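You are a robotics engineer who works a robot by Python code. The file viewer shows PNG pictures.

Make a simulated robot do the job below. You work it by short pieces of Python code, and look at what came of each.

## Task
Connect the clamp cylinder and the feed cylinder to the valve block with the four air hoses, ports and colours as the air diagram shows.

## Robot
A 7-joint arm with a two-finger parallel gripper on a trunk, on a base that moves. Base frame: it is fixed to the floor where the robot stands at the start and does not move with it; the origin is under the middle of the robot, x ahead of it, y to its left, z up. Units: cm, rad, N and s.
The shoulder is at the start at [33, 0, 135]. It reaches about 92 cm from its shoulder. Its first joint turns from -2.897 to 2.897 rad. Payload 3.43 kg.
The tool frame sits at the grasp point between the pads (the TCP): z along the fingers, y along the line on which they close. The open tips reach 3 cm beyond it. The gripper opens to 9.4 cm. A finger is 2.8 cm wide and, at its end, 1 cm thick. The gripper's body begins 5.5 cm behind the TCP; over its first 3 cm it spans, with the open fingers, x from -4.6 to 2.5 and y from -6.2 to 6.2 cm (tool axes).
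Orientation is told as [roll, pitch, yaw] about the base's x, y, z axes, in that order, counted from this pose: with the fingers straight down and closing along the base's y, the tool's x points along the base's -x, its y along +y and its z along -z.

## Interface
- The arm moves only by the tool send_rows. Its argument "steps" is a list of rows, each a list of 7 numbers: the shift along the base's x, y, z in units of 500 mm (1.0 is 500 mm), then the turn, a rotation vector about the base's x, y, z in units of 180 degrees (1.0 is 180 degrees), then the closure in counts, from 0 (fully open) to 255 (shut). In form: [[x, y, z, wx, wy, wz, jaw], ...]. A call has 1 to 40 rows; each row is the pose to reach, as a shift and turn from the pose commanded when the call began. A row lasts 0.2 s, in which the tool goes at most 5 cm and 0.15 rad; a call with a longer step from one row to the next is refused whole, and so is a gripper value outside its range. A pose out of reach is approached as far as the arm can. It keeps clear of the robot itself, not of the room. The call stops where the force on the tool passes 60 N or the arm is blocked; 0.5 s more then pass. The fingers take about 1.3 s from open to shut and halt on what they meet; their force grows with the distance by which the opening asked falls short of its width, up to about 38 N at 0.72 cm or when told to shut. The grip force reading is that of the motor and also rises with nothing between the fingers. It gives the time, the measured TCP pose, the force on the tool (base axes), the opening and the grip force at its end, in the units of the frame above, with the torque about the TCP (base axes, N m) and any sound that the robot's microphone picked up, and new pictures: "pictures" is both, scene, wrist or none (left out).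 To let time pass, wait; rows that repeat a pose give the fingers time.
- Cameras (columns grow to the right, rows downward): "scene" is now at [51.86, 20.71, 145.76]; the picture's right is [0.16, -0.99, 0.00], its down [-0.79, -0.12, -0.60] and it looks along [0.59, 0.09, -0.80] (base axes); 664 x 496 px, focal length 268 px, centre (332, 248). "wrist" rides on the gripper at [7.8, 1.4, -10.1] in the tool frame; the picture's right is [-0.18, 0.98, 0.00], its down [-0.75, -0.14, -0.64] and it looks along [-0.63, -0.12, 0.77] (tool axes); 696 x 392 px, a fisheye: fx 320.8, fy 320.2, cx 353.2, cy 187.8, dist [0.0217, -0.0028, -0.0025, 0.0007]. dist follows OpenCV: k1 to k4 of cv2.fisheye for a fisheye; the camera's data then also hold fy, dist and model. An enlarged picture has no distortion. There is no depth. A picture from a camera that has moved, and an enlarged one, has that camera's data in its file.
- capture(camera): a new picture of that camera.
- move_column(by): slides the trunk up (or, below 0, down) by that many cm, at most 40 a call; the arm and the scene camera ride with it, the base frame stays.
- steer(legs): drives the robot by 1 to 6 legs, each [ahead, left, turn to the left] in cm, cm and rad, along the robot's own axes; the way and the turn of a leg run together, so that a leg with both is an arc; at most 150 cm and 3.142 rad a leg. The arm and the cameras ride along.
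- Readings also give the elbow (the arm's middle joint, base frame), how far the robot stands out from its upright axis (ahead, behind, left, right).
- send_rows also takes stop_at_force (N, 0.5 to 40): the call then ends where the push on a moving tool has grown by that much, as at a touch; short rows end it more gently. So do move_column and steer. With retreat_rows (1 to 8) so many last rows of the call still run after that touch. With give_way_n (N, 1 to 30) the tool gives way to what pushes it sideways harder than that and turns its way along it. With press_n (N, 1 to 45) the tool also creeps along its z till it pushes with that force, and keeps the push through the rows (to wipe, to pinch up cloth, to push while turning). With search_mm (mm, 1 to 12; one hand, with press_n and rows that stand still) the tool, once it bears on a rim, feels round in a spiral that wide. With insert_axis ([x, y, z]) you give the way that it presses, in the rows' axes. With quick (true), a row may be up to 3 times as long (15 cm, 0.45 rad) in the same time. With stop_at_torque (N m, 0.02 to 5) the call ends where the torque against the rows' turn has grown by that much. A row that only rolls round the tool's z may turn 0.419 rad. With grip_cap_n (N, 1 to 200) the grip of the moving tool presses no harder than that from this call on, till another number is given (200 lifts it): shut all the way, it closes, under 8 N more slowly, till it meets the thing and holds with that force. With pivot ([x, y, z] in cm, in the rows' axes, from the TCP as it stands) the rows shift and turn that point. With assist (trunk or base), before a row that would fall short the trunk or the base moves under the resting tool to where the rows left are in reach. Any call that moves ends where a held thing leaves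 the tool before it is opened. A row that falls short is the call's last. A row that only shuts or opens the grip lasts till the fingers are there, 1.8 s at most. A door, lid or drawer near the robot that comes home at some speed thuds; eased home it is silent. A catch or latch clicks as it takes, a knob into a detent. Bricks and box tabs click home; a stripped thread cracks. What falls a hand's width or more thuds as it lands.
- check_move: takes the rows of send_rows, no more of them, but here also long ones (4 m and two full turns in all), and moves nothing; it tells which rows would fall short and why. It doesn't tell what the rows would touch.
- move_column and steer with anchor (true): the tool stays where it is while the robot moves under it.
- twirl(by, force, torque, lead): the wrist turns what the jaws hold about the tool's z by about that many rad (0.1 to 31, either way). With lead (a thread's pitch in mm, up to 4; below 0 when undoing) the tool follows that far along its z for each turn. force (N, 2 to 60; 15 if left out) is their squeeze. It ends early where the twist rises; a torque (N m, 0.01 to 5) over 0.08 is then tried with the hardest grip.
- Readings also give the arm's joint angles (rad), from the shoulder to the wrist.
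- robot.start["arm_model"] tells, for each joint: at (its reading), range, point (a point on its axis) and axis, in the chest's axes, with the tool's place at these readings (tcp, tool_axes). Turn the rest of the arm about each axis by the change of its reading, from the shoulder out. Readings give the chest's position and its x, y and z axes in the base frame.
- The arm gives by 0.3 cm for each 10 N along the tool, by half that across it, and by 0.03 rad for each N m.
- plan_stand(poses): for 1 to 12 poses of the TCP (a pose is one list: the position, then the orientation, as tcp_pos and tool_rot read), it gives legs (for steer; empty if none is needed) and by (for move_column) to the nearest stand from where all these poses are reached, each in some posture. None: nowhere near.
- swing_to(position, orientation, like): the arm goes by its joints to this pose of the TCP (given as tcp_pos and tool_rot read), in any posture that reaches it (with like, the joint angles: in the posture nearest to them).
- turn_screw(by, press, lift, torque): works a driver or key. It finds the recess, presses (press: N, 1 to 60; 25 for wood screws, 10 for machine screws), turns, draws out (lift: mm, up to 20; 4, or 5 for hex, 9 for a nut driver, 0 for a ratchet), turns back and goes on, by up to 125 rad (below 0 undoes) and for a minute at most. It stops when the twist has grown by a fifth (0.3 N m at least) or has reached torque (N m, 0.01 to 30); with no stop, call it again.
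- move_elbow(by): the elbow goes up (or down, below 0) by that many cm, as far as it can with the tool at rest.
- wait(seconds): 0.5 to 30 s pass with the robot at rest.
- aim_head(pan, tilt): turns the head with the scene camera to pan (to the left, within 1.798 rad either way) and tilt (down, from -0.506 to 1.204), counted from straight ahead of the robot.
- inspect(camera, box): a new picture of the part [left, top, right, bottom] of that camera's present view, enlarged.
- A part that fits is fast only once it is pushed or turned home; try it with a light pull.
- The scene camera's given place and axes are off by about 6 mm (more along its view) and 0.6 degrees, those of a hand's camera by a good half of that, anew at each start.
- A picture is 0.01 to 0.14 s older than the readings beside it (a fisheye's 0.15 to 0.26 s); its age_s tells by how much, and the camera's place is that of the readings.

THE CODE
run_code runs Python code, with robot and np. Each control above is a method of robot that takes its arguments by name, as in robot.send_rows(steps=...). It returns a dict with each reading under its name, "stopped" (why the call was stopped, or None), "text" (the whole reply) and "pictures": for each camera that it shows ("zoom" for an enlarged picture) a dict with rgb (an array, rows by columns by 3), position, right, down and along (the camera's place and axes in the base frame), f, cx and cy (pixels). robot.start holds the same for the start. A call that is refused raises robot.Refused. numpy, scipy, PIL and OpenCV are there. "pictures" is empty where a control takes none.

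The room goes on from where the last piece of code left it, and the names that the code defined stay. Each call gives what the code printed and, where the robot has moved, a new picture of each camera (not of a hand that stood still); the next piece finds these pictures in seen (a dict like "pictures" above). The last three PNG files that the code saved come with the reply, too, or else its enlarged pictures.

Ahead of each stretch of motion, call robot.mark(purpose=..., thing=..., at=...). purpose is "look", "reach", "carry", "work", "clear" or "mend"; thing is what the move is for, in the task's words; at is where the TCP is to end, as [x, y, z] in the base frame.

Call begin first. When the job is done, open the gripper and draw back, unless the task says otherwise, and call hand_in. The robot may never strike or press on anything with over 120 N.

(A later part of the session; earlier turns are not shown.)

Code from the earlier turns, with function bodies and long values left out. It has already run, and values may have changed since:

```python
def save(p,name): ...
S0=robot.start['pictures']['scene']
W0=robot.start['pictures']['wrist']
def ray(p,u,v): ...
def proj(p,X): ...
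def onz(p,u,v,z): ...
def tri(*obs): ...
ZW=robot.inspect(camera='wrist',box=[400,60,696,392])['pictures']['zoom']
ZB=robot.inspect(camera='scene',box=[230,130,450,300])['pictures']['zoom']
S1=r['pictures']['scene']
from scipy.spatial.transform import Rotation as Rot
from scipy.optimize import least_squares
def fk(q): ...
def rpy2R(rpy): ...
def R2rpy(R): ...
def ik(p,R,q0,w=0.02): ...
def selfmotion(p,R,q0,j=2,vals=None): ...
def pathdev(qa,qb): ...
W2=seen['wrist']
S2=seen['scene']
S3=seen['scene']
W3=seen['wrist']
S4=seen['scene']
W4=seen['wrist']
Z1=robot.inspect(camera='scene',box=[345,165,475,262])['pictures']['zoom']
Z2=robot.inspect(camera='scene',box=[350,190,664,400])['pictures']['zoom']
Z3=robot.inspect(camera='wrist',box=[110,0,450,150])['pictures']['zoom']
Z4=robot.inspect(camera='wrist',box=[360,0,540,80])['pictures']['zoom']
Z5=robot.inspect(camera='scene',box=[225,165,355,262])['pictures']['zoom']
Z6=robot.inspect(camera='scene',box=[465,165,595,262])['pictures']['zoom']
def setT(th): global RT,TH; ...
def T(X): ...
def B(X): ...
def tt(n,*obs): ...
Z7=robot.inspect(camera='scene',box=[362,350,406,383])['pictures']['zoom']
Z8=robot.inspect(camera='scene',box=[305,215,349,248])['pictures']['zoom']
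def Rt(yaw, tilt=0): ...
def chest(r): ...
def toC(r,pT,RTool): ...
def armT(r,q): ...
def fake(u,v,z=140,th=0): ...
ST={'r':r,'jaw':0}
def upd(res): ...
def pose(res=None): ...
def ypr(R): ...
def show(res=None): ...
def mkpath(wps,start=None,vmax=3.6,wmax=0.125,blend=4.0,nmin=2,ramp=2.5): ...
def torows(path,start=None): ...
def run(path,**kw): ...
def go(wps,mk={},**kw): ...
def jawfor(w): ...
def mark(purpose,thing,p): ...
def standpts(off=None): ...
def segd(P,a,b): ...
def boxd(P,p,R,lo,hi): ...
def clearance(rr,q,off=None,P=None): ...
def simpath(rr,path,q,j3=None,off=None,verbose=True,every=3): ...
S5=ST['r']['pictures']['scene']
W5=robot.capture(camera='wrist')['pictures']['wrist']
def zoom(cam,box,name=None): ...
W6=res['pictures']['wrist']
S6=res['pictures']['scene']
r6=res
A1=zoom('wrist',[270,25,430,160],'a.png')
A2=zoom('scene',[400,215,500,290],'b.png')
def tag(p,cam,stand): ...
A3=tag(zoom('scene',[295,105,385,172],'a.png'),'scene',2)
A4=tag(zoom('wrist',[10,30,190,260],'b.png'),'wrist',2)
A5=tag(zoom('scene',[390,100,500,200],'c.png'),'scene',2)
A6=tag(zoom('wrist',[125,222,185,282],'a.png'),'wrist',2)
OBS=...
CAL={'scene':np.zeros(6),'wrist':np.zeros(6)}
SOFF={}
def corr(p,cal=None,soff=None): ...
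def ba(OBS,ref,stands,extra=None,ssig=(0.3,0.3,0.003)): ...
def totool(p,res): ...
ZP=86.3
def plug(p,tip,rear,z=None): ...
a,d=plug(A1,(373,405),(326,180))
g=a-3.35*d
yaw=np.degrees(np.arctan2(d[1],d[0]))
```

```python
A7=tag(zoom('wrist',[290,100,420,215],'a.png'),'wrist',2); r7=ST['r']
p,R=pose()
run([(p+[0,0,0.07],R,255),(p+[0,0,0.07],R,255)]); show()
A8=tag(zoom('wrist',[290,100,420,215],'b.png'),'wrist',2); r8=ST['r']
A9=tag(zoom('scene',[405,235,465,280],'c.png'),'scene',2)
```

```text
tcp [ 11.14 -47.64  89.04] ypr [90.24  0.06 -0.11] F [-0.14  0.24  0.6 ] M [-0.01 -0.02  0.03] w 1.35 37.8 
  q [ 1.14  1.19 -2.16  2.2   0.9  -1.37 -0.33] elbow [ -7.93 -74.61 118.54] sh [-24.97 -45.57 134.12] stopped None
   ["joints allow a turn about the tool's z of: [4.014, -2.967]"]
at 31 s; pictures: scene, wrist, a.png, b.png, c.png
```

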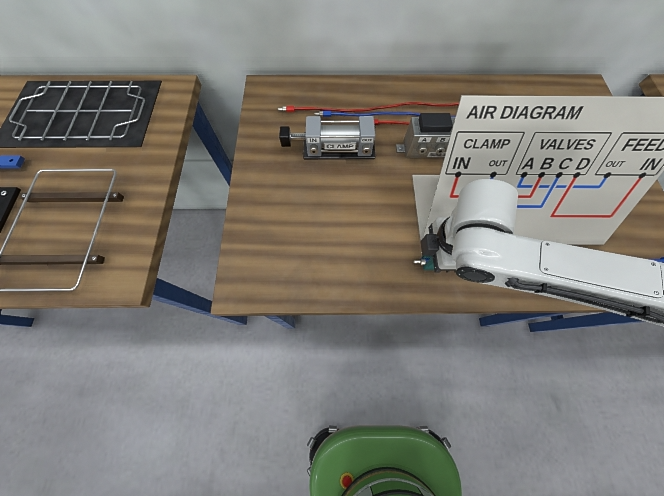

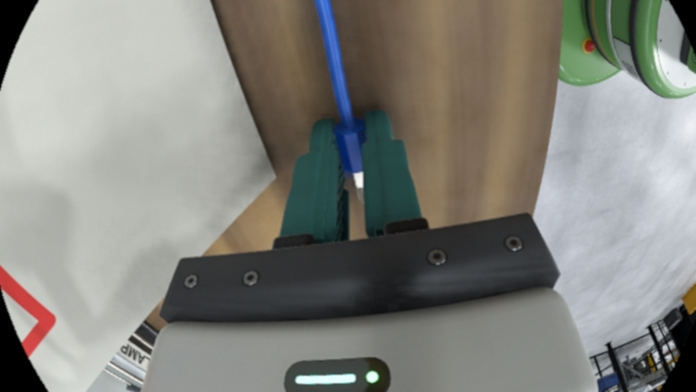

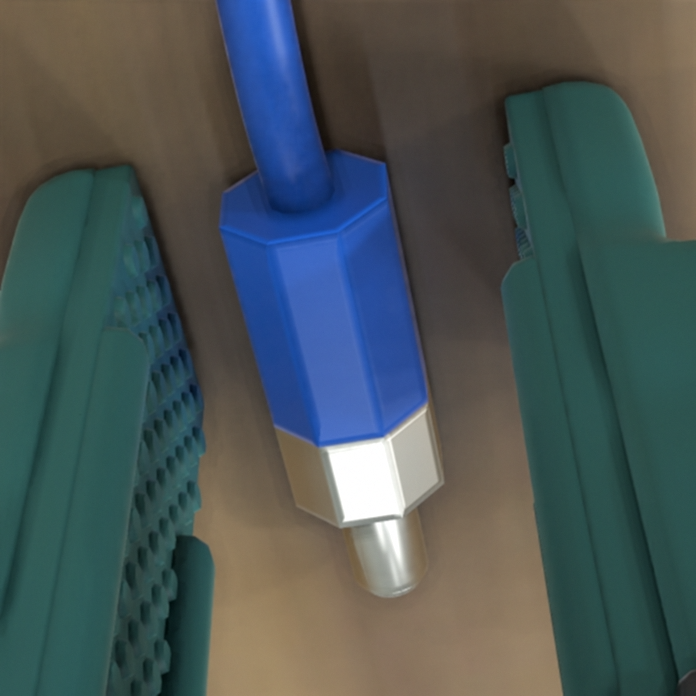

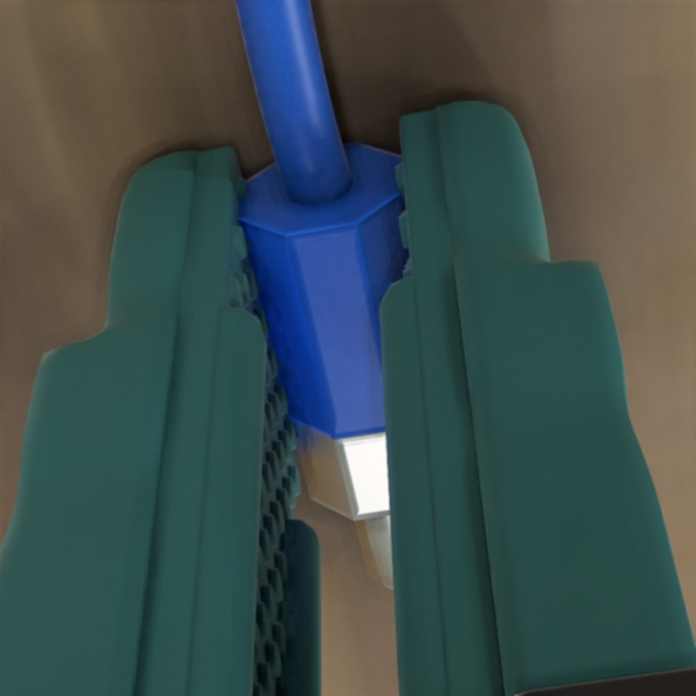

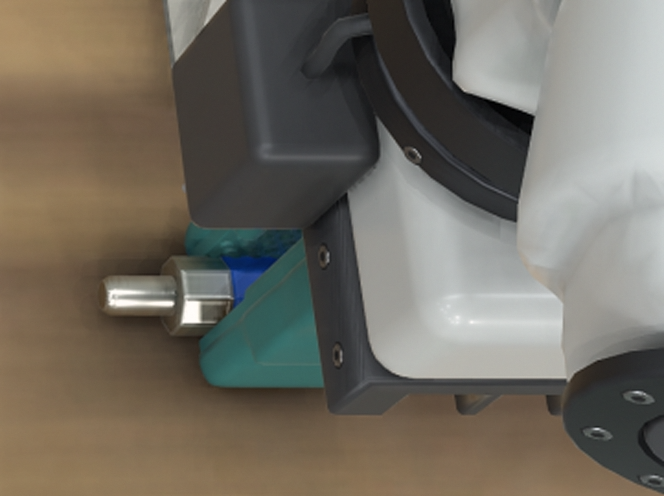

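```python
OBS['b2rear']=[(Z7,462,216),(A7,304.5,197),(A2,233,303),(A1,328,179)]
OBS['b2tip'][3]=(A1,372,401)
def extra(cal,X):
    out=[(X[n][2]-86.81)/0.08 for n in ('b2tip','b2rear','r1R','r2L','r2R','b1R','b1L')]
    q=totool(corr(A1,cal,{}),r6); a=onz(q,155,505,3.0); b=onz(q,546,434,3.0); out+=[(a[1]+b[1])/2/0.03,((a[0]+b[0])/2-1.4)/0.15]
    q=totool(corr(A7,cal,{}),r7); a=onz(q,133,164,3.0); b=onz(q,506,97,3.0); out+=[(a[1]+b[1])/2/0.03,(a[0]-b[0])/0.03]
    return np.array(out)
PT=ba(OBS,2,[0,1,2],extra)
q=totool(corr(A7),r7); print(q['position'],onz(q,133,164,3.0),onz(q,506,97,3.0))
q=totool(corr(A8),r8); print('rear in tool',onz(q,323,191,2.27))
print('tip',T(onz(corr(A9),98,296,86.8)),'tcp',pose()[0])
```

```text
scene rot deg [ 0.08  0.03 -0.4 ] t [ 0.04 -0.22 -0.05]
wrist rot deg [0.04 0.24 0.35] t [-0.2   0.05 -0.44]
sd [0.16 0.19 0.2 ] [0.22 0.21 0.25] [0.15 0.16 0.14] [0.05 0.11 0.14]
{0: array([-0.06,  0.13, -0.02]), 1: array([-0.17,  0.06, -0.02])}
b2tip [ 11.3  -44.36  86.7 ] [0.08, 0.09, 0.03, 0.04, 0.04]
boardbl [ 15.44 -46.56  86.58] [0.14, 0.02, 0.07, 0.01, 0.01]
dotCO [ 23.83 -56.58 100.98] [0.06, 0.03, 0.03, 0.03]
dotCI [ 23.81 -49.87 101.03] [0.04, 0.03, 0.02, 0.01]
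dotD [ 23.91 -72.48 100.98] [0.29, 0.02, 0.02, 0.02]
dotFO [ 23.93 -78.34 101.01] [0.07, 0.04, 0.05, 0.01]
dotFI [ 23.96 -85.03 100.91] [0.02, 0.02, 0.01]
vFL [ 40.16 -45.32  93.75] [0.03, 0.05, 0.03]
vFR [ 40.39 -64.08  93.98] [0.01, 0.01]
vBL [ 45.89 -45.26  93.84] [0.0, 0.02, 0.02]
vBR [ 46.22 -64.05  93.76] [0.02, 0.01]
r1R [ 59.45 -70.98  86.81] [0.02, 0.01]
r2L [ 51.61 -33.94  86.81] [0.02, 0.03]
r2R [ 52.53 -94.49  86.81] [0.06, 0.12]
b1R [ 55.31 -81.5   86.81] [0.01, 0.02]
b1L [ 54.45 -20.9   86.81] [0.04, 0.03]
footRL [ 34.62 -46.5   86.23] [0.07, 0.02, 0.01]
CI [ 38.04 -21.4   90.4 ] [0.02, 0.01]
CO [ 38.18 -34.34  90.5 ] [0.02, 0.04, 0.01]
A [ 38.53 -48.2   90.27] [0.01, 0.0, 0.02]
b2rear [ 11.34 -48.93  86.91] [0.06, 0.03, 0.07, 0.08]
[  8.09   1.42 -10.44] [ 1.4  -1.64  3.  ] [1.41 1.73 3.  ]
rear in tool [1.43 0.01 2.27]
tip [ 11.04 -44.24  86.8 ] tcp [ 11.14 -47.64  89.04]
at 31 s; pictures: none, as the robot has not moved
```

```python
ZP=86.81; PY=0.75
mark('carry','blue hose to the clamp OUT port',[34.9,-34.3,92.75])
pth=mkpath([([11.5,-45,97],Rt(90),255),([16,-17,116],Rt(65),255)])
simpath(ST['r'],pth,ST['r']['joint angles'],every=5)
print(robot.check_move(steps=torows(pth))['text'])
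run(pth,pictures='both'); show()
```

```text
0 [ 11.16 -47.49  89.72] [ 1.13  1.2  -2.15  2.21  0.92 -1.38 -0.32] 0.0 elb [ -7.82 -74.82 118.69] {'wrist': 5.8, 'hand': 2.3}
5 [ 12.22 -40.19 103.58] [ 0.93  1.32 -1.79  2.39  1.24 -1.61  0.03] 0.0 elb [ -0.77 -72.04 124.04] {}
10 [ 14.49 -26.16 113.24] [ 0.5   1.43 -1.5   2.22  1.51 -1.71  0.48] 0.0 elb [  9.09 -59.89 129.35] {}
14 [ 16. -17. 116.] [ 0.24  1.49 -1.44  2.    1.55 -1.72  0.62] 0.0 elb [ 11.82 -50.84 131.62] {}
worst {'upper': 21.1, 'elbow': 19.1, 'fore': 16.2, 'wrist': 5.8, 'hand': 2.3}
every row is in reach
tcp [ 15.99 -16.91 115.93] ypr [64.74 -0.06 -0.17] F [ 0.31 -0.39 -0.6 ] M [-0.01 -0.01  0.03] w 1.35 38.1 
  q [ 0.24  1.52 -1.46  2.    1.57 -1.69  0.62] elbow [ 12.1  -51.   132.35] sh [-25.   -45.54 133.69] stopped None
   ["joints allow a turn about the tool's z of: [2.269, -3.491]"]
at 35 s; pictures: scene, wrist
```

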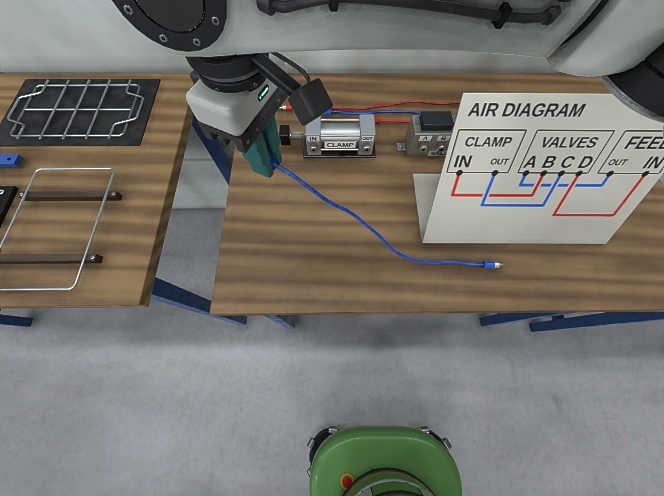

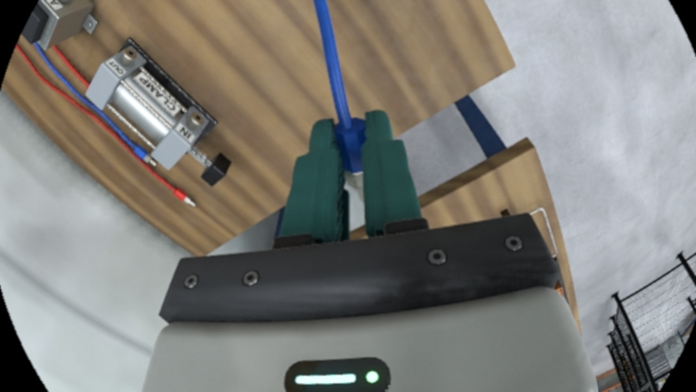

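```python
A10=tag(zoom('wrist',[95,30,225,150],'a.png'),'wrist',2)
A11=tag(zoom('scene',[260,140,520,300],'b.png'),'scene',2)
A12=tag(zoom('wrist',[290,100,420,215],'c.png'),'wrist',2)
print(T(onz(corr(tag(seen['scene'],'scene',2)),502,265.5,ZP)))
```

```text
[ 10.2  -63.31  86.81]
at 35 s; pictures: a.png, b.png, c.png
```

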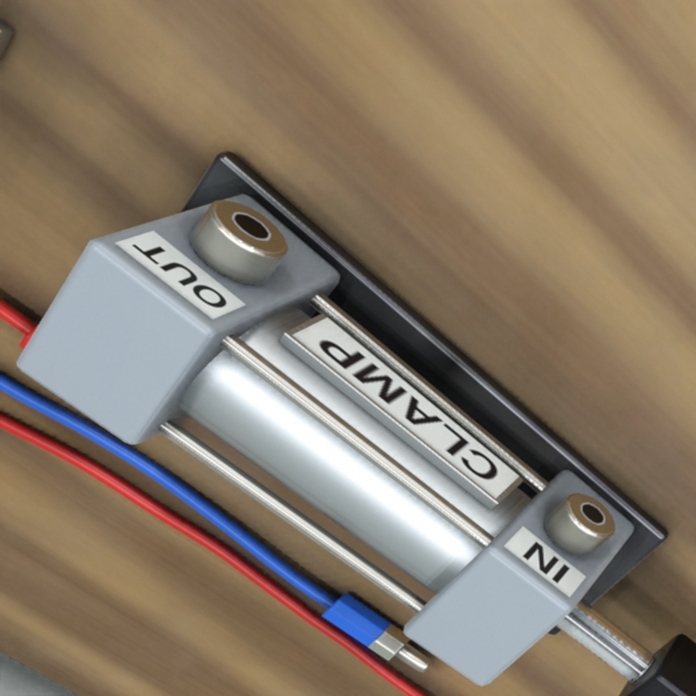

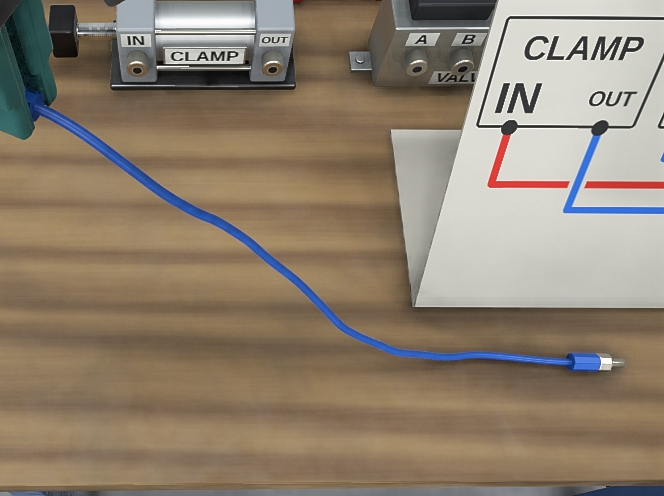

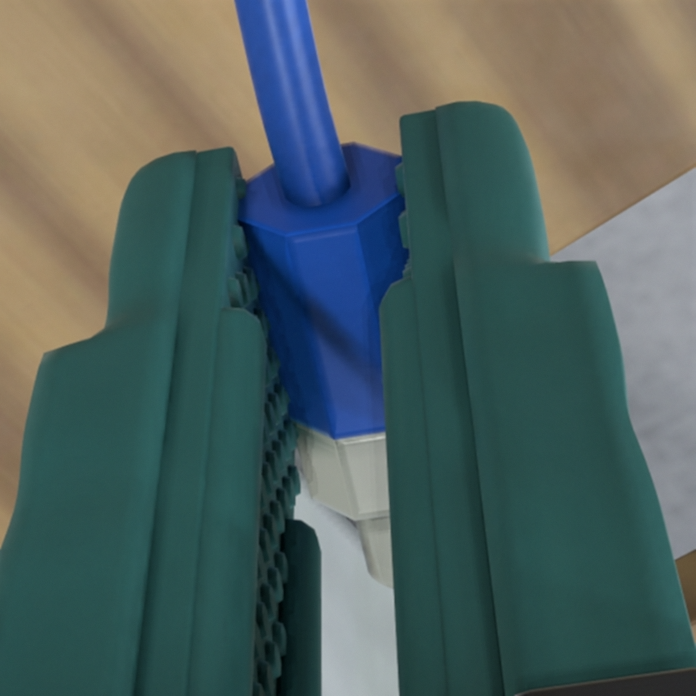

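```python
OBS['CO'].append((A10,251,226)); OBS['CI'].append((A10,591,513)); OBS['b1L'].append((A10,426,666))
PT=ba(OBS,2,[0,1,2],extra)
def dirv(y): return np.array([np.cos(np.radians(y)),np.sin(np.radians(y)),0])
port=PT['CO']; d=dirv(PY); n=dirv(PY+90)
pre=port-d*7.0+n*1.6+[0,0,4.5]
pth=mkpath([([23,-9.5,116],Rt(50),255),([27,-24,103],Rt(15),255),(pre,Rt(PY),255)])
simpath(ST['r'],pth,ST['r']['joint angles'],every=5)
print(robot.check_move(steps=torows(pth))['text'])
run(pth,pictures='both'); show()
A13=tag(zoom('wrist',[300,140,410,250],'a.png'),'wrist',2); print(proj(corr(A13),B(port)))
```

```text
scene rot deg [ 0.08  0.04 -0.21] t [-0.03 -0.3  -0.17]
wrist rot deg [0.03 0.14 0.5 ] t [-0.19  0.05 -0.5 ]
sd [0.16 0.17 0.15] [0.21 0.2  0.18] [0.14 0.14 0.1 ] [0.05 0.1  0.12]
{0: array([-0.18, -0.  , -0.01]), 1: array([-0.11, -0.03, -0.01])}
b2tip [ 11.33 -44.34  86.67] [0.06, 0.11, 0.04, 0.06, 0.04]
boardbl [ 15.47 -46.57  86.53] [0.17, 0.06, 0.07, 0.01, 0.01]
dotCO [ 23.86 -56.65 100.98] [0.06, 0.04, 0.03, 0.03]
dotCI [ 23.85 -49.92 101.04] [0.04, 0.02, 0.02, 0.01]
dotD [ 23.89 -72.56 100.98] [0.36, 0.01, 0.02, 0.04]
dotFO [ 23.9  -78.45 101.  ] [0.1, 0.05, 0.04, 0.03]
dotFI [ 23.91 -85.13 100.9 ] [0.06, 0.0, 0.01]
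vFL [ 40.25 -45.4   93.76] [0.03, 0.05, 0.02]
vFR [ 40.41 -64.18  94.01] [0.01, 0.01]
vBL [ 45.99 -45.35  93.85] [0.01, 0.03, 0.02]
vBR [ 46.24 -64.17  93.8 ] [0.02, 0.01]
r1R [ 59.48 -71.14  86.82] [0.02, 0.02]
r2L [ 51.76 -34.02  86.81] [0.01, 0.01]
r2R [ 52.47 -94.65  86.81] [0.06, 0.13]
b1R [ 55.3  -81.67  86.81] [0.01, 0.01]
b1L [ 54.67 -20.96  86.81] [0.04, 0.03, 0.01]
footRL [ 34.7  -46.55  86.22] [0.06, 0.02, 0.0]
CI [ 38.22 -21.42  90.44] [0.01, 0.03, 0.03]
CO [ 38.36 -34.37  90.45] [0.05, 0.03, 0.0, 0.07]
A [ 38.6  -48.27  90.27] [0.02, 0.0, 0.02]
b2rear [ 11.36 -48.93  86.89] [0.05, 0.03, 0.06, 0.08]
0 [ 16.38 -16.36 115.94] [ 0.23  1.53 -1.46  1.97  1.57 -1.69  0.63] 0.0 elb [ 11.93 -50.26 132.5 ] {}
5 [ 24.49 -11.68 114.05] [ 0.05  1.52 -1.49  1.56  1.52 -1.65  0.81] 0.0 elb [ 12.17 -43.75 132.04] {}
10 [ 27.   -24.01 102.99] [ 0.34  1.35 -1.63  1.69  1.34 -1.54  1.1 ] 0.0 elb [ 10.28 -54.05 125.3 ] {}
15 [ 31.34 -32.86  94.95] [ 0.45  1.25 -1.71  1.52  1.25 -1.43  1.1 ] 0.0 elb [  8.05 -57.49 121.36] {'fore': 7.8, 'hand': 6.1}
worst {'upper': 18.1, 'elbow': 16.1, 'fore': 7.8, 'wrist': 8.1, 'hand': 6.1}
every row is in reach
tcp [ 31.69 -33.11  95.09] ypr [0.97 0.52 0.17] F [0.56 0.58 0.  ] M [-0.03  0.02 -0.01] w 1.36 37.4 
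  q [ 0.46  1.23 -1.69  1.52  1.23 -1.43  1.09] elbow [  8.13 -57.29 120.9 ] sh [-24.85 -45.64 133.88] stopped None
   ["joints allow a turn about the tool's z of: [2.967, -4.014]"]
[345.6 460.5]
at 39 s; pictures: scene, wrist, a.png
```

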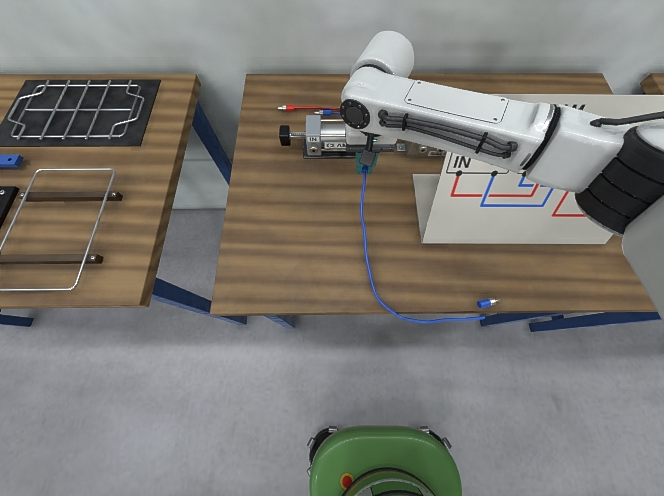

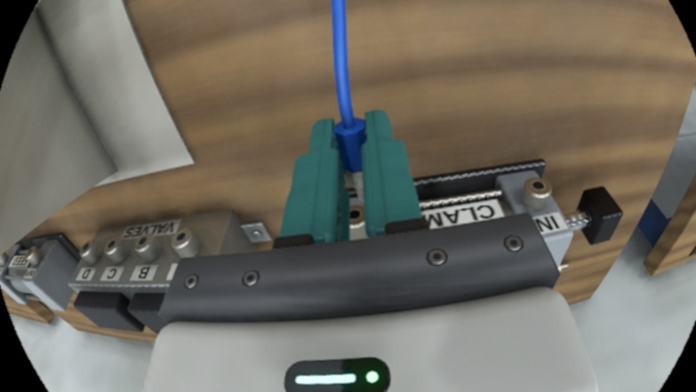

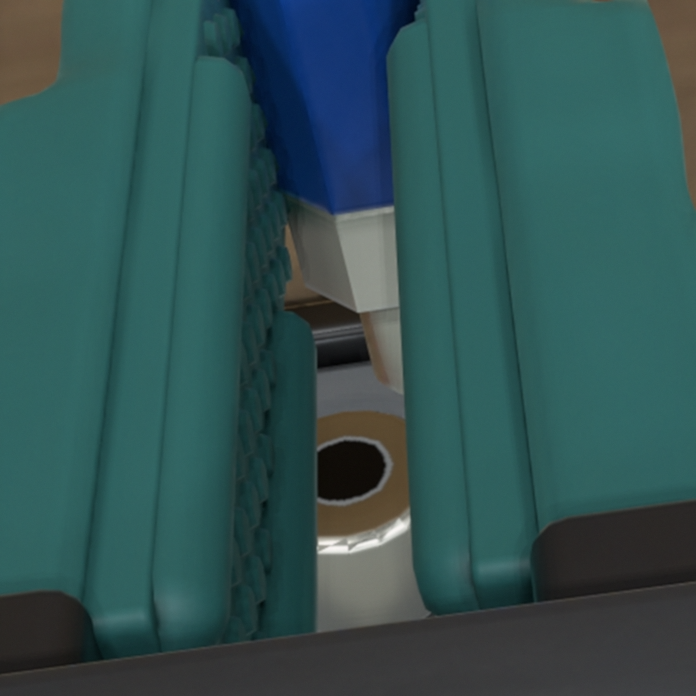

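```python
A14=tag(zoom('scene',[440,275,520,335],'a.png'),'scene',2)
A15=tag(zoom('scene',[330,150,570,330],'b.png'),'scene',2)
A16=tag(zoom('wrist',[0,200,215,300],'c.png'),'wrist',2)
```

```text
at 42 s; pictures: a.png, b.png, c.png
```

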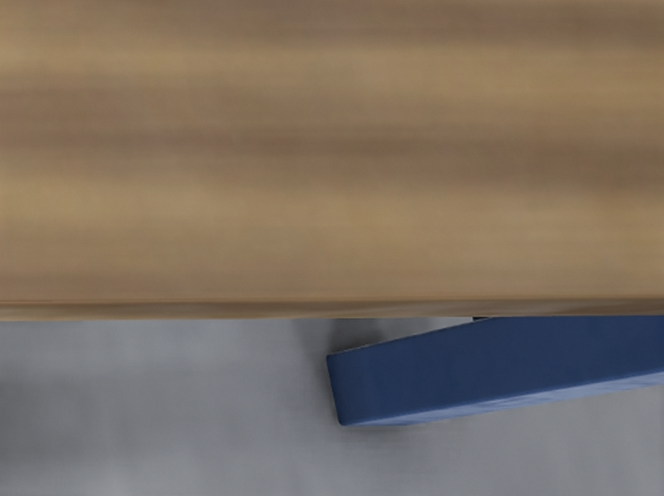

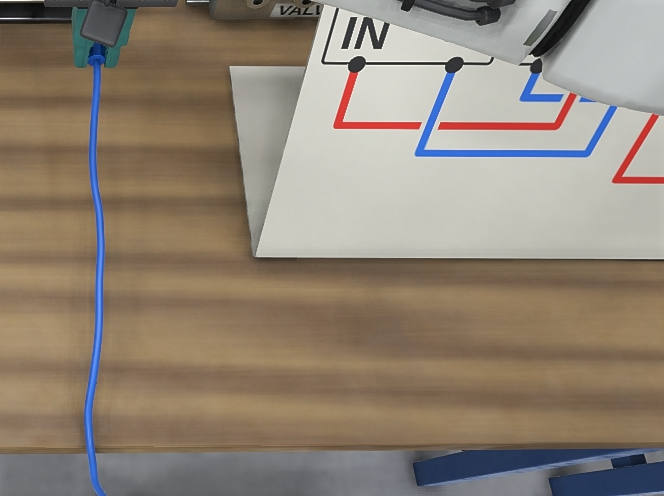

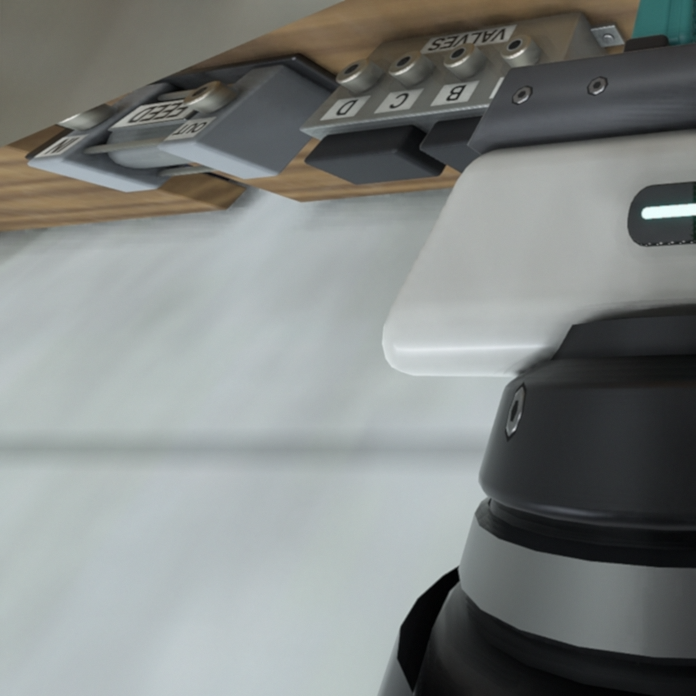

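```python
c=robot.capture(camera='scene'); S7=tag(c['pictures']['scene'],'scene',2); save(S7,'a.png'); print(c['text'])
A17=tag(zoom('scene',[310,280,450,385],'b.png'),'scene',2)
```

```text
taken
at 46 s; pictures: a.png, b.png
```

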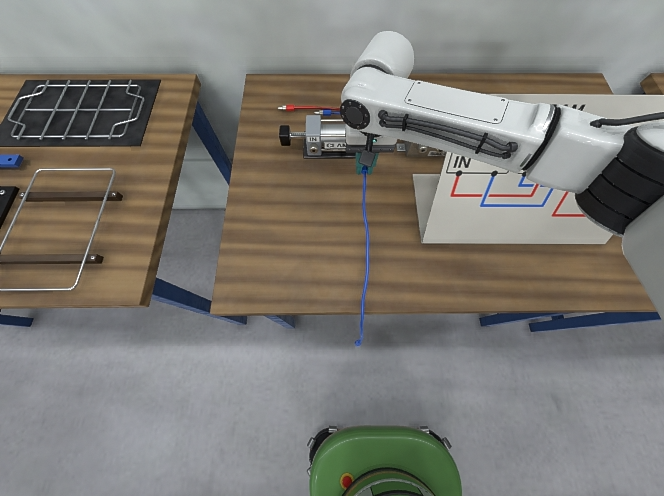

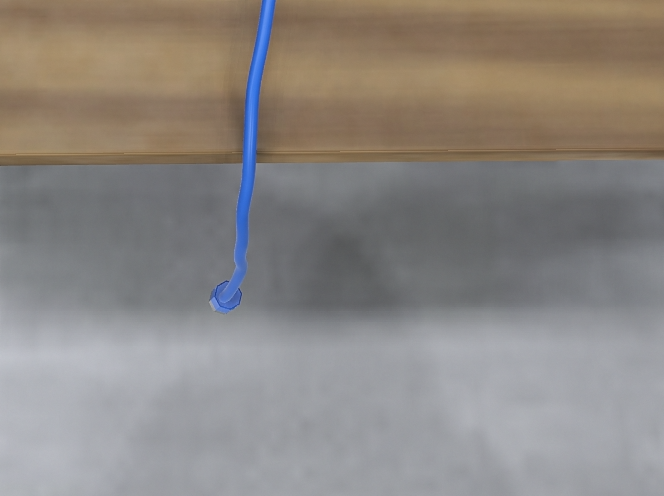

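```python
A18=tag(zoom('wrist',[150,222,215,265],'a.png'),'wrist',2)
A19=tag(zoom('wrist',[75,225,165,275],'b.png'),'wrist',2)
A20=tag(zoom('wrist',[505,160,570,225],'c.png'),'wrist',2)
```

```text
at 47 s; pictures: a.png, b.png, c.png
```

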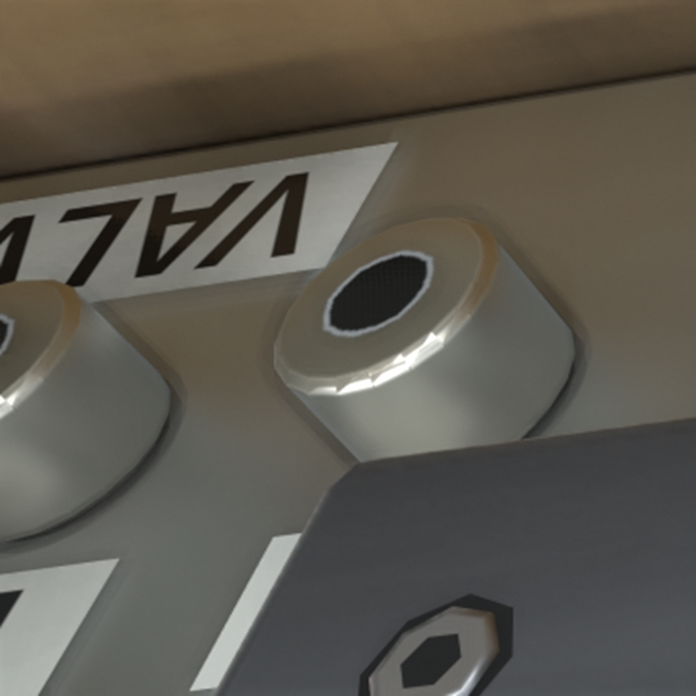

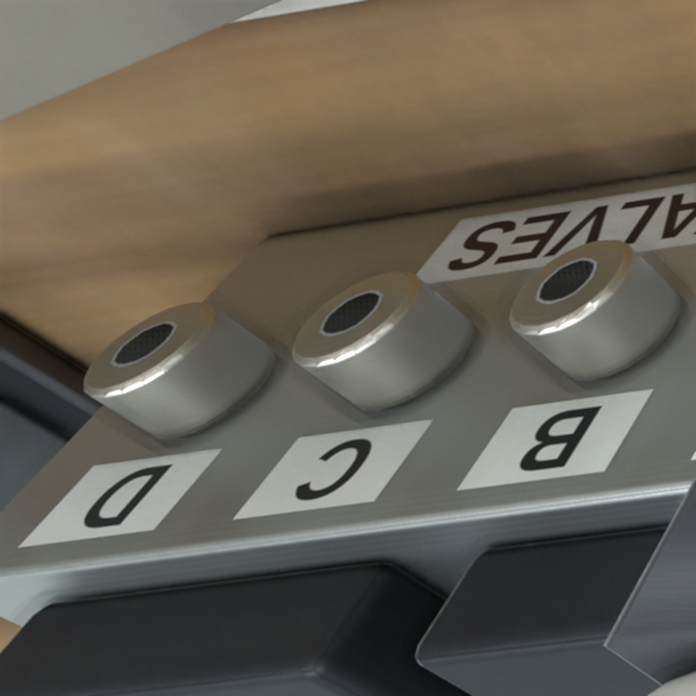

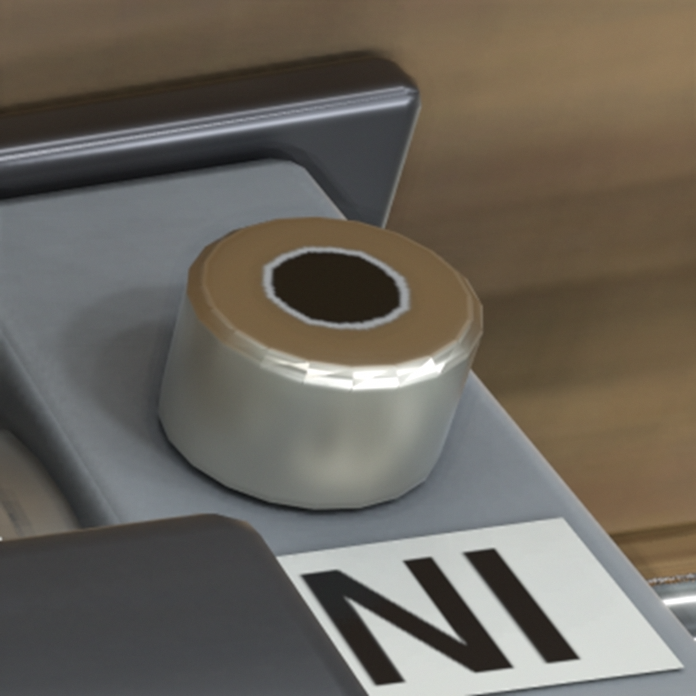

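```python
OBS['CO'].append((A13,349,470)); OBS['CI'].append((A20,336,287)); OBS['A'].append((A18,378,294))
OBS['B']=[(A19,567,281),(A5,308,256),(Z4,356,201)]
OBS['C']=[(A19,351,314),(Z4,252,225)]
OBS['D']=[(A19,145,344),(Z4,152,250)]
OBS['FO']=[(A16,199,93),(Z3,460,303)]
PT=ba(OBS,2,[0,1,2],extra)
print(totool(corr(A12),A12['r'])['position'],onz(totool(corr(A12),A12['r']),323,191,2.25))
```

```text
scene rot deg [ 0.1   0.05 -0.25] t [-0.02 -0.27 -0.15]
wrist rot deg [0.01 0.16 0.5 ] t [-0.21  0.01 -0.48]
sd [0.15 0.16 0.12] [0.2  0.19 0.16] [0.09 0.1  0.09] [0.04 0.08 0.1 ]
{0: array([-0.16,  0.02, -0.01]), 1: array([-0.12, -0.02, -0.02])}
b2tip [ 11.34 -44.36  86.66] [0.06, 0.11, 0.04, 0.05, 0.04]
boardbl [ 15.47 -46.59  86.53] [0.16, 0.06, 0.08, 0.01, 0.01]
dotCO [ 23.87 -56.67 100.96] [0.04, 0.03, 0.03, 0.03]
dotCI [ 23.86 -49.93 101.02] [0.04, 0.03, 0.03, 0.01]
dotD [ 23.9  -72.56 100.98] [0.35, 0.02, 0.01, 0.04]
dotFO [ 23.9  -78.44 101.01] [0.11, 0.06, 0.04, 0.04]
dotFI [ 23.91 -85.11 100.9 ] [0.07, 0.02, 0.02]
vFL [ 40.24 -45.4   93.76] [0.03, 0.06, 0.03]
vFR [ 40.4  -64.18  94.03] [0.02, 0.01]
vBL [ 45.98 -45.36  93.86] [0.01, 0.03, 0.03]
vBR [ 46.23 -64.16  93.82] [0.01, 0.01]
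r1R [ 59.48 -71.14  86.82] [0.04, 0.02]
r2L [ 51.75 -34.03  86.81] [0.01, 0.01]
r2R [ 52.49 -94.65  86.81] [0.05, 0.11]
b1R [ 55.31 -81.66  86.81] [0.01, 0.01]
b1L [ 54.64 -20.97  86.81] [0.04, 0.03, 0.01]
footRL [ 34.7  -46.56  86.23] [0.06, 0.02, 0.0]
CI [ 38.2  -21.41  90.37] [0.02, 0.03, 0.07, 0.02]
CO [ 38.39 -34.37  90.44] [0.08, 0.05, 0.03, 0.04, 0.06]
A [ 38.56 -48.29  90.39] [0.04, 0.06, 0.04, 0.01]
b2rear [ 11.37 -48.96  86.88] [0.05, 0.03, 0.06, 0.09]
B [ 38.61 -52.69  90.4 ] [0.0, 0.02, 0.02]
C [ 38.66 -57.05  90.44] [0.01, 0.02]
D [ 38.7  -61.38  90.46] [0.01, 0.01]
FO [ 38.94 -75.23  90.58] [0.01, 0.0]
[  8.22   1.29 -10.29] [ 1.4  -0.04  2.25]
at 47 s; pictures: none, as the robot has not moved
```

```python
PY=0.78; d=dirv(PY); n=dirv(PY+90)
ST['cmd']=pose()
def mkpath2(wps,**k): return mkpath(wps,start=ST['cmd'],**k)
def run(path,**kw):
    assert len(path)<=40,len(path)
    res=upd(robot.send_rows(steps=torows(path,ST['cmd']),**kw)); ST['jaw']=path[-1][2]; p,R=pose()
    if res['stopped'] or 'press_n' in kw or 'out of reach' in res['text']: ST['cmd']=(p,R)
    else:
        pc,Rc,_=path[-1]; k=0.45; ST['cmd']=(pc+k*(p-pc),Rot.from_rotvec(k*Rot.from_matrix(R@Rc.T).as_rotvec()).as_matrix()@Rc)
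    return res
def go(wps,mk={},**kw): return run(mkpath2(wps,**mk),**kw)
def sync(): ST['cmd']=pose()
port=PT['CO'].copy(); TIP=3.3; PZ=2.25
goal=port-d*TIP+[0,0,PZ]
go([(goal-d*1.6+[0,0,0.2],Rt(PY),255),(goal-d*0.5,Rt(PY),255)],mk=dict(vmax=1.5,ramp=2),pictures='wrist'); show(); print(goal)
A21=tag(zoom('wrist',[310,130,410,230],'a.png'),'wrist',2); print(proj(corr(A21),B(port)))
```

```text
tcp [ 34.52 -34.39  92.6 ] ypr [ 0.63 -0.17  0.23] F [-0.63  0.78  0.1 ] M [ 0.01  0.03 -0.03] w 1.35 38.0 
  q [ 0.4   1.22 -1.69  1.33  1.25 -1.38  0.97] elbow [  8.6  -55.51 120.48] sh [-24.92 -45.71 133.88] stopped None
   ["joints allow a turn about the tool's z of: [2.094, -4.014]"]
[ 35.09 -34.41  92.69]
[420.89 558.73]
at 48 s; pictures: scene, wrist, a.png
```

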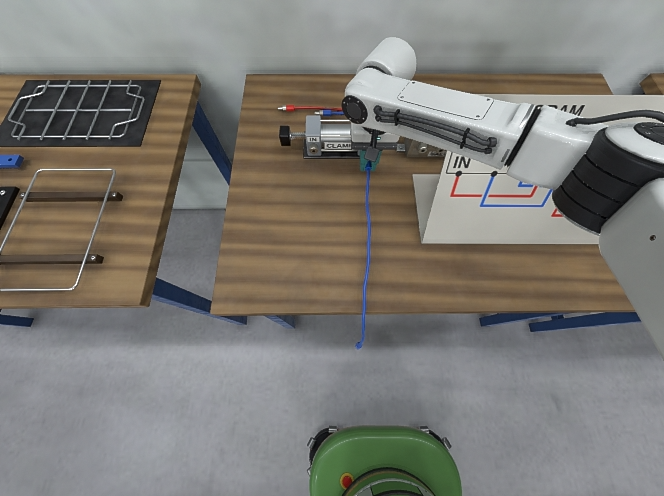

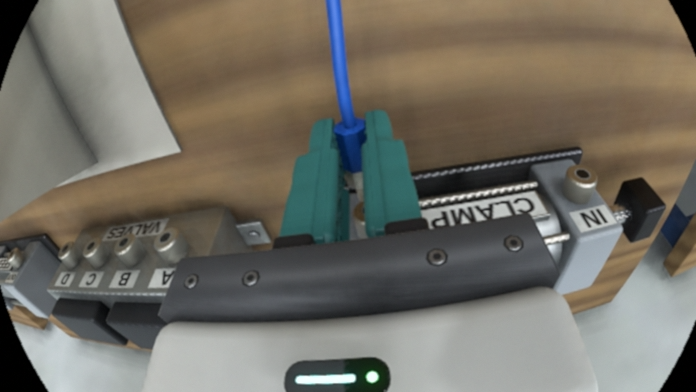

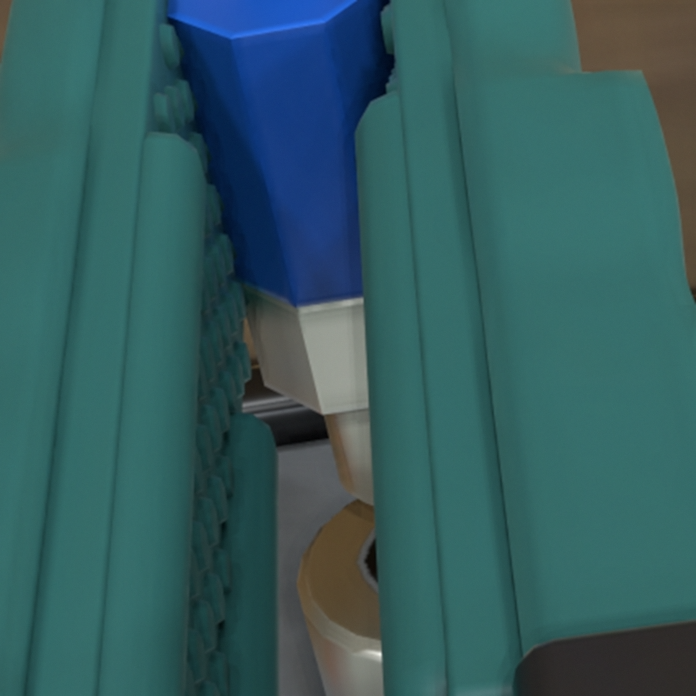

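```python
mark('work','blue hose plug into the clamp OUT port',goal+d*1.4)
def insert(F=25,s=4,n=6):
    res=upd(robot.send_rows(steps=[[0,0,0,0,0,0,255]]*n,press_n=F,search_mm=s,insert_axis=list(map(float,RT@d)),pictures='wrist')); sync(); show(); return res
insert()
A22=tag(zoom('wrist',[310,110,420,220],'a.png'),'wrist',2)
```

```text
tcp [ 36.54 -34.3   93.07] ypr [ 0.92 -4.81  0.4 ] F [-4.39  0.19  1.1 ] M [ 0.04 -0.17  0.  ] w 1.35 38.0 
  q [ 0.29  1.23 -1.62  1.1   1.35 -1.43  0.82] elbow [  9.42 -51.75 121.35] sh [-24.91 -45.71 133.89] stopped stopped in row 6: it sank and bears again, or is held from two sides; the commanded pose is now the measured one
   ['mean force: [-8.19, -2.13, 0.84]', "joints allow a turn about the tool's z of: [2.269, -3.84]", 'the tool went since the first touch: [1.46, 0.49, 0.5]', 'heard: snap', 'stopped in row 6: it sank and bears again, or is held from two sides; the commanded pose is now the measured one']
at 55 s; pictures: scene, wrist, a.png
```

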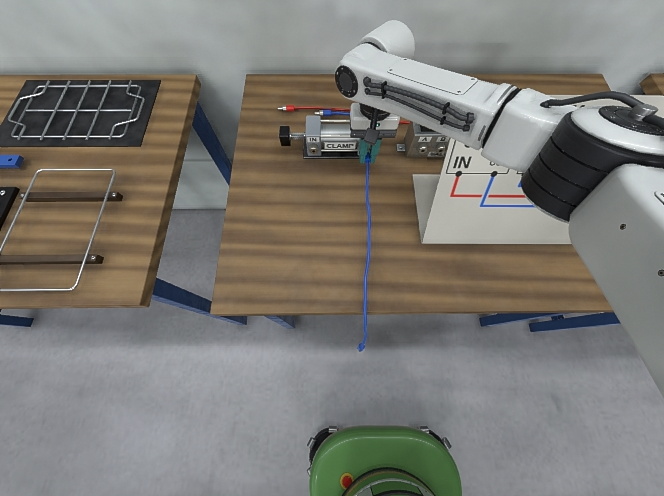

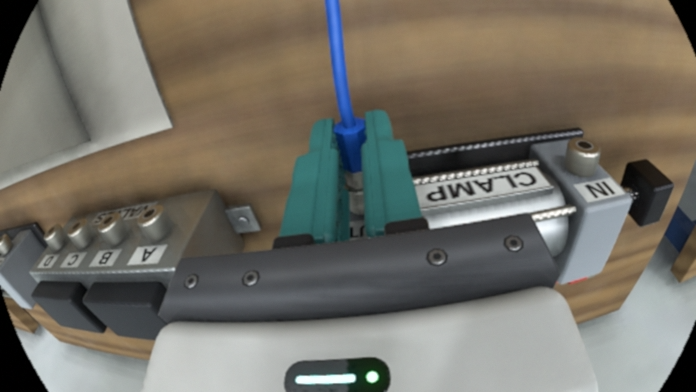

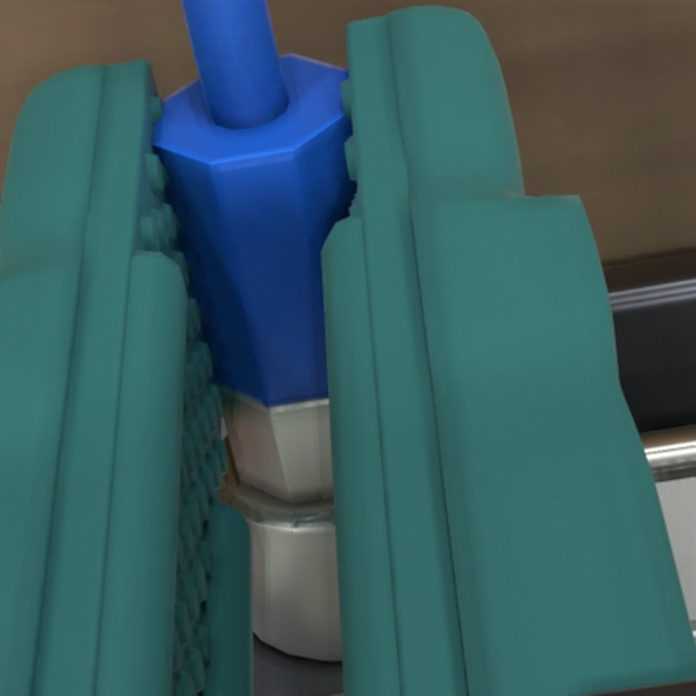

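```python
mark('work','light pull on the blue plug in the clamp OUT port',pose()[0])
def pulltest(dist=0.3,F=9):
    p,R=ST['cmd']; p0=pose()[0]; run([(p-d*dist*k/6,R,255) for k in (1,2,3,4,5,6,6)],stop_at_force=F); show(); print('moved',pose()[0]-p0)
pulltest()
```

```text
tcp [ 36.52 -34.29  93.06] ypr [ 0.97 -4.53  0.4 ] F [3.04 0.98 0.2 ] M [ 0.03 -0.26  0.01] w 1.35 37.6 
  q [ 0.29  1.23 -1.62  1.11  1.35 -1.42  0.83] elbow [  9.59 -52.02 121.26] sh [-24.9  -45.71 133.88] stopped None
   ["joints allow a turn about the tool's z of: [2.269, -3.84]"]
moved [-0.02  0.   -0.01]
at 56 s; pictures: scene, wrist
```

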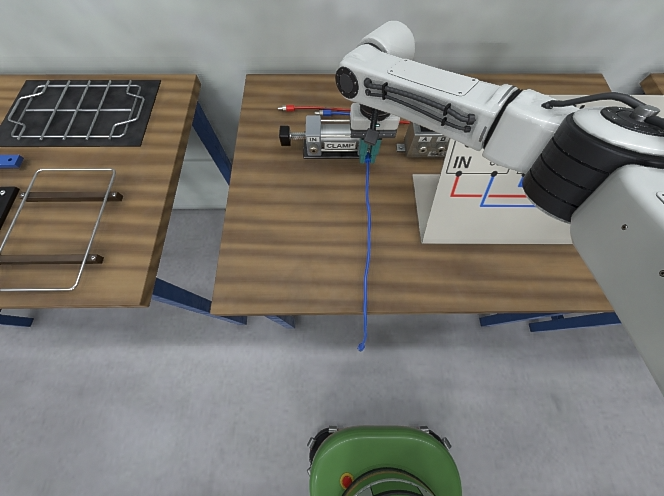

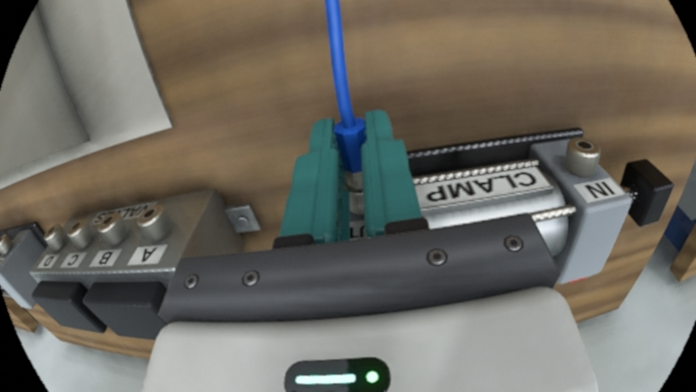

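```python
X,e=tri((corr(S4),667,233),(corr(Z3),101,262)); print('top R',T(X),e)
X,e=tri((corr(Z2),109,118),(corr(ZB),54,61)); print('top L',T(X),e)
X,e=tri((corr(ZB),610,34),(corr(Z3),101,262)); print('top R',T(X),e)
P=np.array([PT[k] for k in('boardbl','dotCO','dotCI','dotD','dotFO','dotFI')]); c0=P.mean(0); nb=np.linalg.svd(P-c0)[2][2]; nb*=np.sign(nb[2]); print(nb)
def onplane(p,u,v,c0,nb):
    o,dd=ray(corr(p),u,v); o=T(o); dd=RT.T@dd; return o+dd*((c0-o)@nb)/(dd@nb)
for p,u,v in ((Z2,109,118),(ZB,54,61),(ZB,610,34),(Z3,98,257),(Z2,463,351)): print(onplane(p,u,v,c0,nb))
Ry30=Rot.from_euler('y',30,degrees=True).as_matrix()
for sh in ((-25,-45.7,134),(-17,-50,134),(-15,-55,134)):
  rr=fake(*sh)
  for yaw in (90,-90):
    for p in ([33,-68,116],[29.5,-68,110.3],[15,-68,111]):
        pc,Rc=toC(rr,p,Ry30@Rt(yaw)); q1,e=ik(pc,Rc,np.array([1.0,1.5,-1.7,1.3,1.4,-1.5,0.5-np.radians(yaw)])); print(sh,yaw,p,q1,round(e,2),armT(rr,q1)[3])
```

```text
top R [ 31.   -88.95 111.13] [0.46, 0.46]
top L [ 30.57 -46.54 112.33] [0.07, 0.07]
top R [ 30.69 -88.58 112.24] [0.04, 0.04]
[-0.87 -0.    0.5 ]
[ 30.47 -46.45 112.45]
[ 30.47 -46.63 112.45]
[ 30.53 -88.52 112.37]
[ 30.49 -88.48 112.3 ]
[ 15.6  -88.39  86.55]
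(-25, -45.7, 134) 90 [33, -68, 116] [ 0.4   1.65 -2.03  0.41  2.01 -1.99 -1.61] 0.17 [ 10.47 -57.02 135.37]
(-25, -45.7, 134) 90 [29.5, -68, 110.3] [ 0.71  1.52 -1.64  0.98  1.71 -1.99 -1.28] 0.0 [  5.54 -66.94 131.88]
(-25, -45.7, 134) 90 [15, -68, 111] [ 1.16  1.62 -1.71  1.78  1.9  -1.85 -0.94] 0.0 [ -6.9  -78.25 135.5 ]
(-25, -45.7, 134) -90 [33, -68, 116] [ 0.4   1.65 -2.03  0.41  2.01 -1.99  1.53] 0.17 [ 10.47 -57.02 135.37]
(-25, -45.7, 134) -90 [29.5, -68, 110.3] [ 0.71  1.52 -1.64  0.98  1.71 -1.99  1.87] 0.0 [  5.54 -66.94 131.88]
(-25, -45.7, 134) -90 [15, -68, 111] [ 1.16  1.62 -1.71  1.78  1.9  -1.85  2.2 ] 0.0 [ -6.9  -78.25 135.5 ]
(-17, -50, 134) 90 [33, -68, 116] [ 0.87  1.64 -1.62  1.39  1.92 -1.99 -0.99] 0.0 [  9.83 -75.76 136.33]
(-17, -50, 134) 90 [29.5, -68, 110.3] [ 0.96  1.57 -1.68  1.56  1.87 -1.89 -0.94] 0.0 [  7.36 -78.2  133.62]
(-17, -50, 134) 90 [15, -68, 111] [ 1.3   1.69 -1.74  2.13  1.96 -1.73 -0.76] 0.0 [ -3.5  -84.53 137.88]
(-17, -50, 134) -90 [33, -68, 116] [ 0.87  1.64 -1.62  1.39  1.92 -1.99  2.15] 0.0 [  9.83 -75.76 136.33]
(-17, -50, 134) -90 [29.5, -68, 110.3] [ 0.96  1.57 -1.68  1.56  1.87 -1.89  2.2 ] 0.0 [  7.36 -78.2  133.62]
(-17, -50, 134) -90 [15, -68, 111] [ 1.3   1.69 -1.74  2.13  1.96 -1.73  2.38] 0.0 [ -3.5  -84.53 137.88]
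(-15, -55, 134) 90 [33, -68, 116] [ 0.87  1.66 -1.62  1.56  2.   -1.93 -0.84] 0.0 [ 11.57 -80.94 137.09]
(-15, -55, 134) 90 [29.5, -68, 110.3] [ 0.95  1.59 -1.69  1.71  1.94 -1.83 -0.79] 0.0 [  9.48 -83.1  134.3 ]
(-15, -55, 134) 90 [15, -68, 111] [ 1.26  1.71 -1.74  2.26  2.   -1.66 -0.62] 0.0 [ -0.23 -88.93 138.47]
(-15, -55, 134) -90 [33, -68, 116] [ 0.87  1.66 -1.62  1.56  2.   -1.93  2.3 ] 0.0 [ 11.57 -80.94 137.09]
(-15, -55, 134) -90 [29.5, -68, 110.3] [ 0.95  1.59 -1.69  1.71  1.94 -1.83  2.35] 0.0 [  9.48 -83.1  134.3 ]
(-15, -55, 134) -90 [15, -68, 111] [ 1.26  1.71 -1.74  2.26  2.   -1.66  2.53] 0.0 [ -0.23 -88.93 138.47]
at 56 s; pictures: none, as the robot has not moved
```

```python
def release(w=3.2):
    p,R=pose(); sync(); run([(p,R,jawfor(w))])
sync(); p,R=pose()
mark('clear','blue hose plug in the clamp OUT port',[31,-36,120])
j=jawfor(3.2)
pth=[(p,R,j)]+mkpath([(p+[-0.7,0,5],R,j),([30,-35,112],Ry30@Rot.from_euler('y',-22,degrees=True).as_matrix()@Rt(15),j),([27,-42,121],Rot.from_euler('y',15,degrees=True).as_matrix()@Rt(40),jawfor(4.5))],start=(p,R))
ST['jaw']=j
pth=[(p,R,j)]+[(a,b,max(min(c,j),jawfor(4.5))) for a,b,c in pth[1:]]
simpath(ST['r'],pth,ST['r']['joint angles'],every=3)
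print(robot.check_move(steps=torows(pth))['text'])
```

```text
0 [ 36.52 -34.29  93.06] [ 0.29  1.23 -1.62  1.11  1.35 -1.42  0.83] 0.0 elb [  9.59 -51.99 121.3 ] {'fore': 4.7, 'hand': 7.2}
3 [ 35.55 -34.3   99.21] [ 0.36  1.3  -1.59  1.28  1.39 -1.53  0.9 ] 0.0 elb [  9.85 -54.79 124.02] {'fore': 7.4, 'wrist': 7.9, 'hand': 5.2}
6 [ 31.44 -34.69 108.72] [ 0.47  1.42 -1.51  1.56  1.53 -1.69  0.89] 0.0 elb [  9.48 -58.96 128.39] {'hand': 4.8}
9 [ 28.22 -37.57 117.03] [ 0.56  1.51 -1.39  1.66  1.72 -1.84  0.65] 0.0 elb [  8.52 -62.09 132.29] {}
12 [ 27. -42. 121.] [ 0.63  1.55 -1.32  1.67  1.81 -1.95  0.41] 0.0 elb [  7.23 -64.58 133.98] {}
worst {'upper': 16.8, 'elbow': 14.8, 'fore': 4.7, 'wrist': 7.5, 'hand': 4.1}
every row is in reach
at 56 s; pictures: scene, wrist
```

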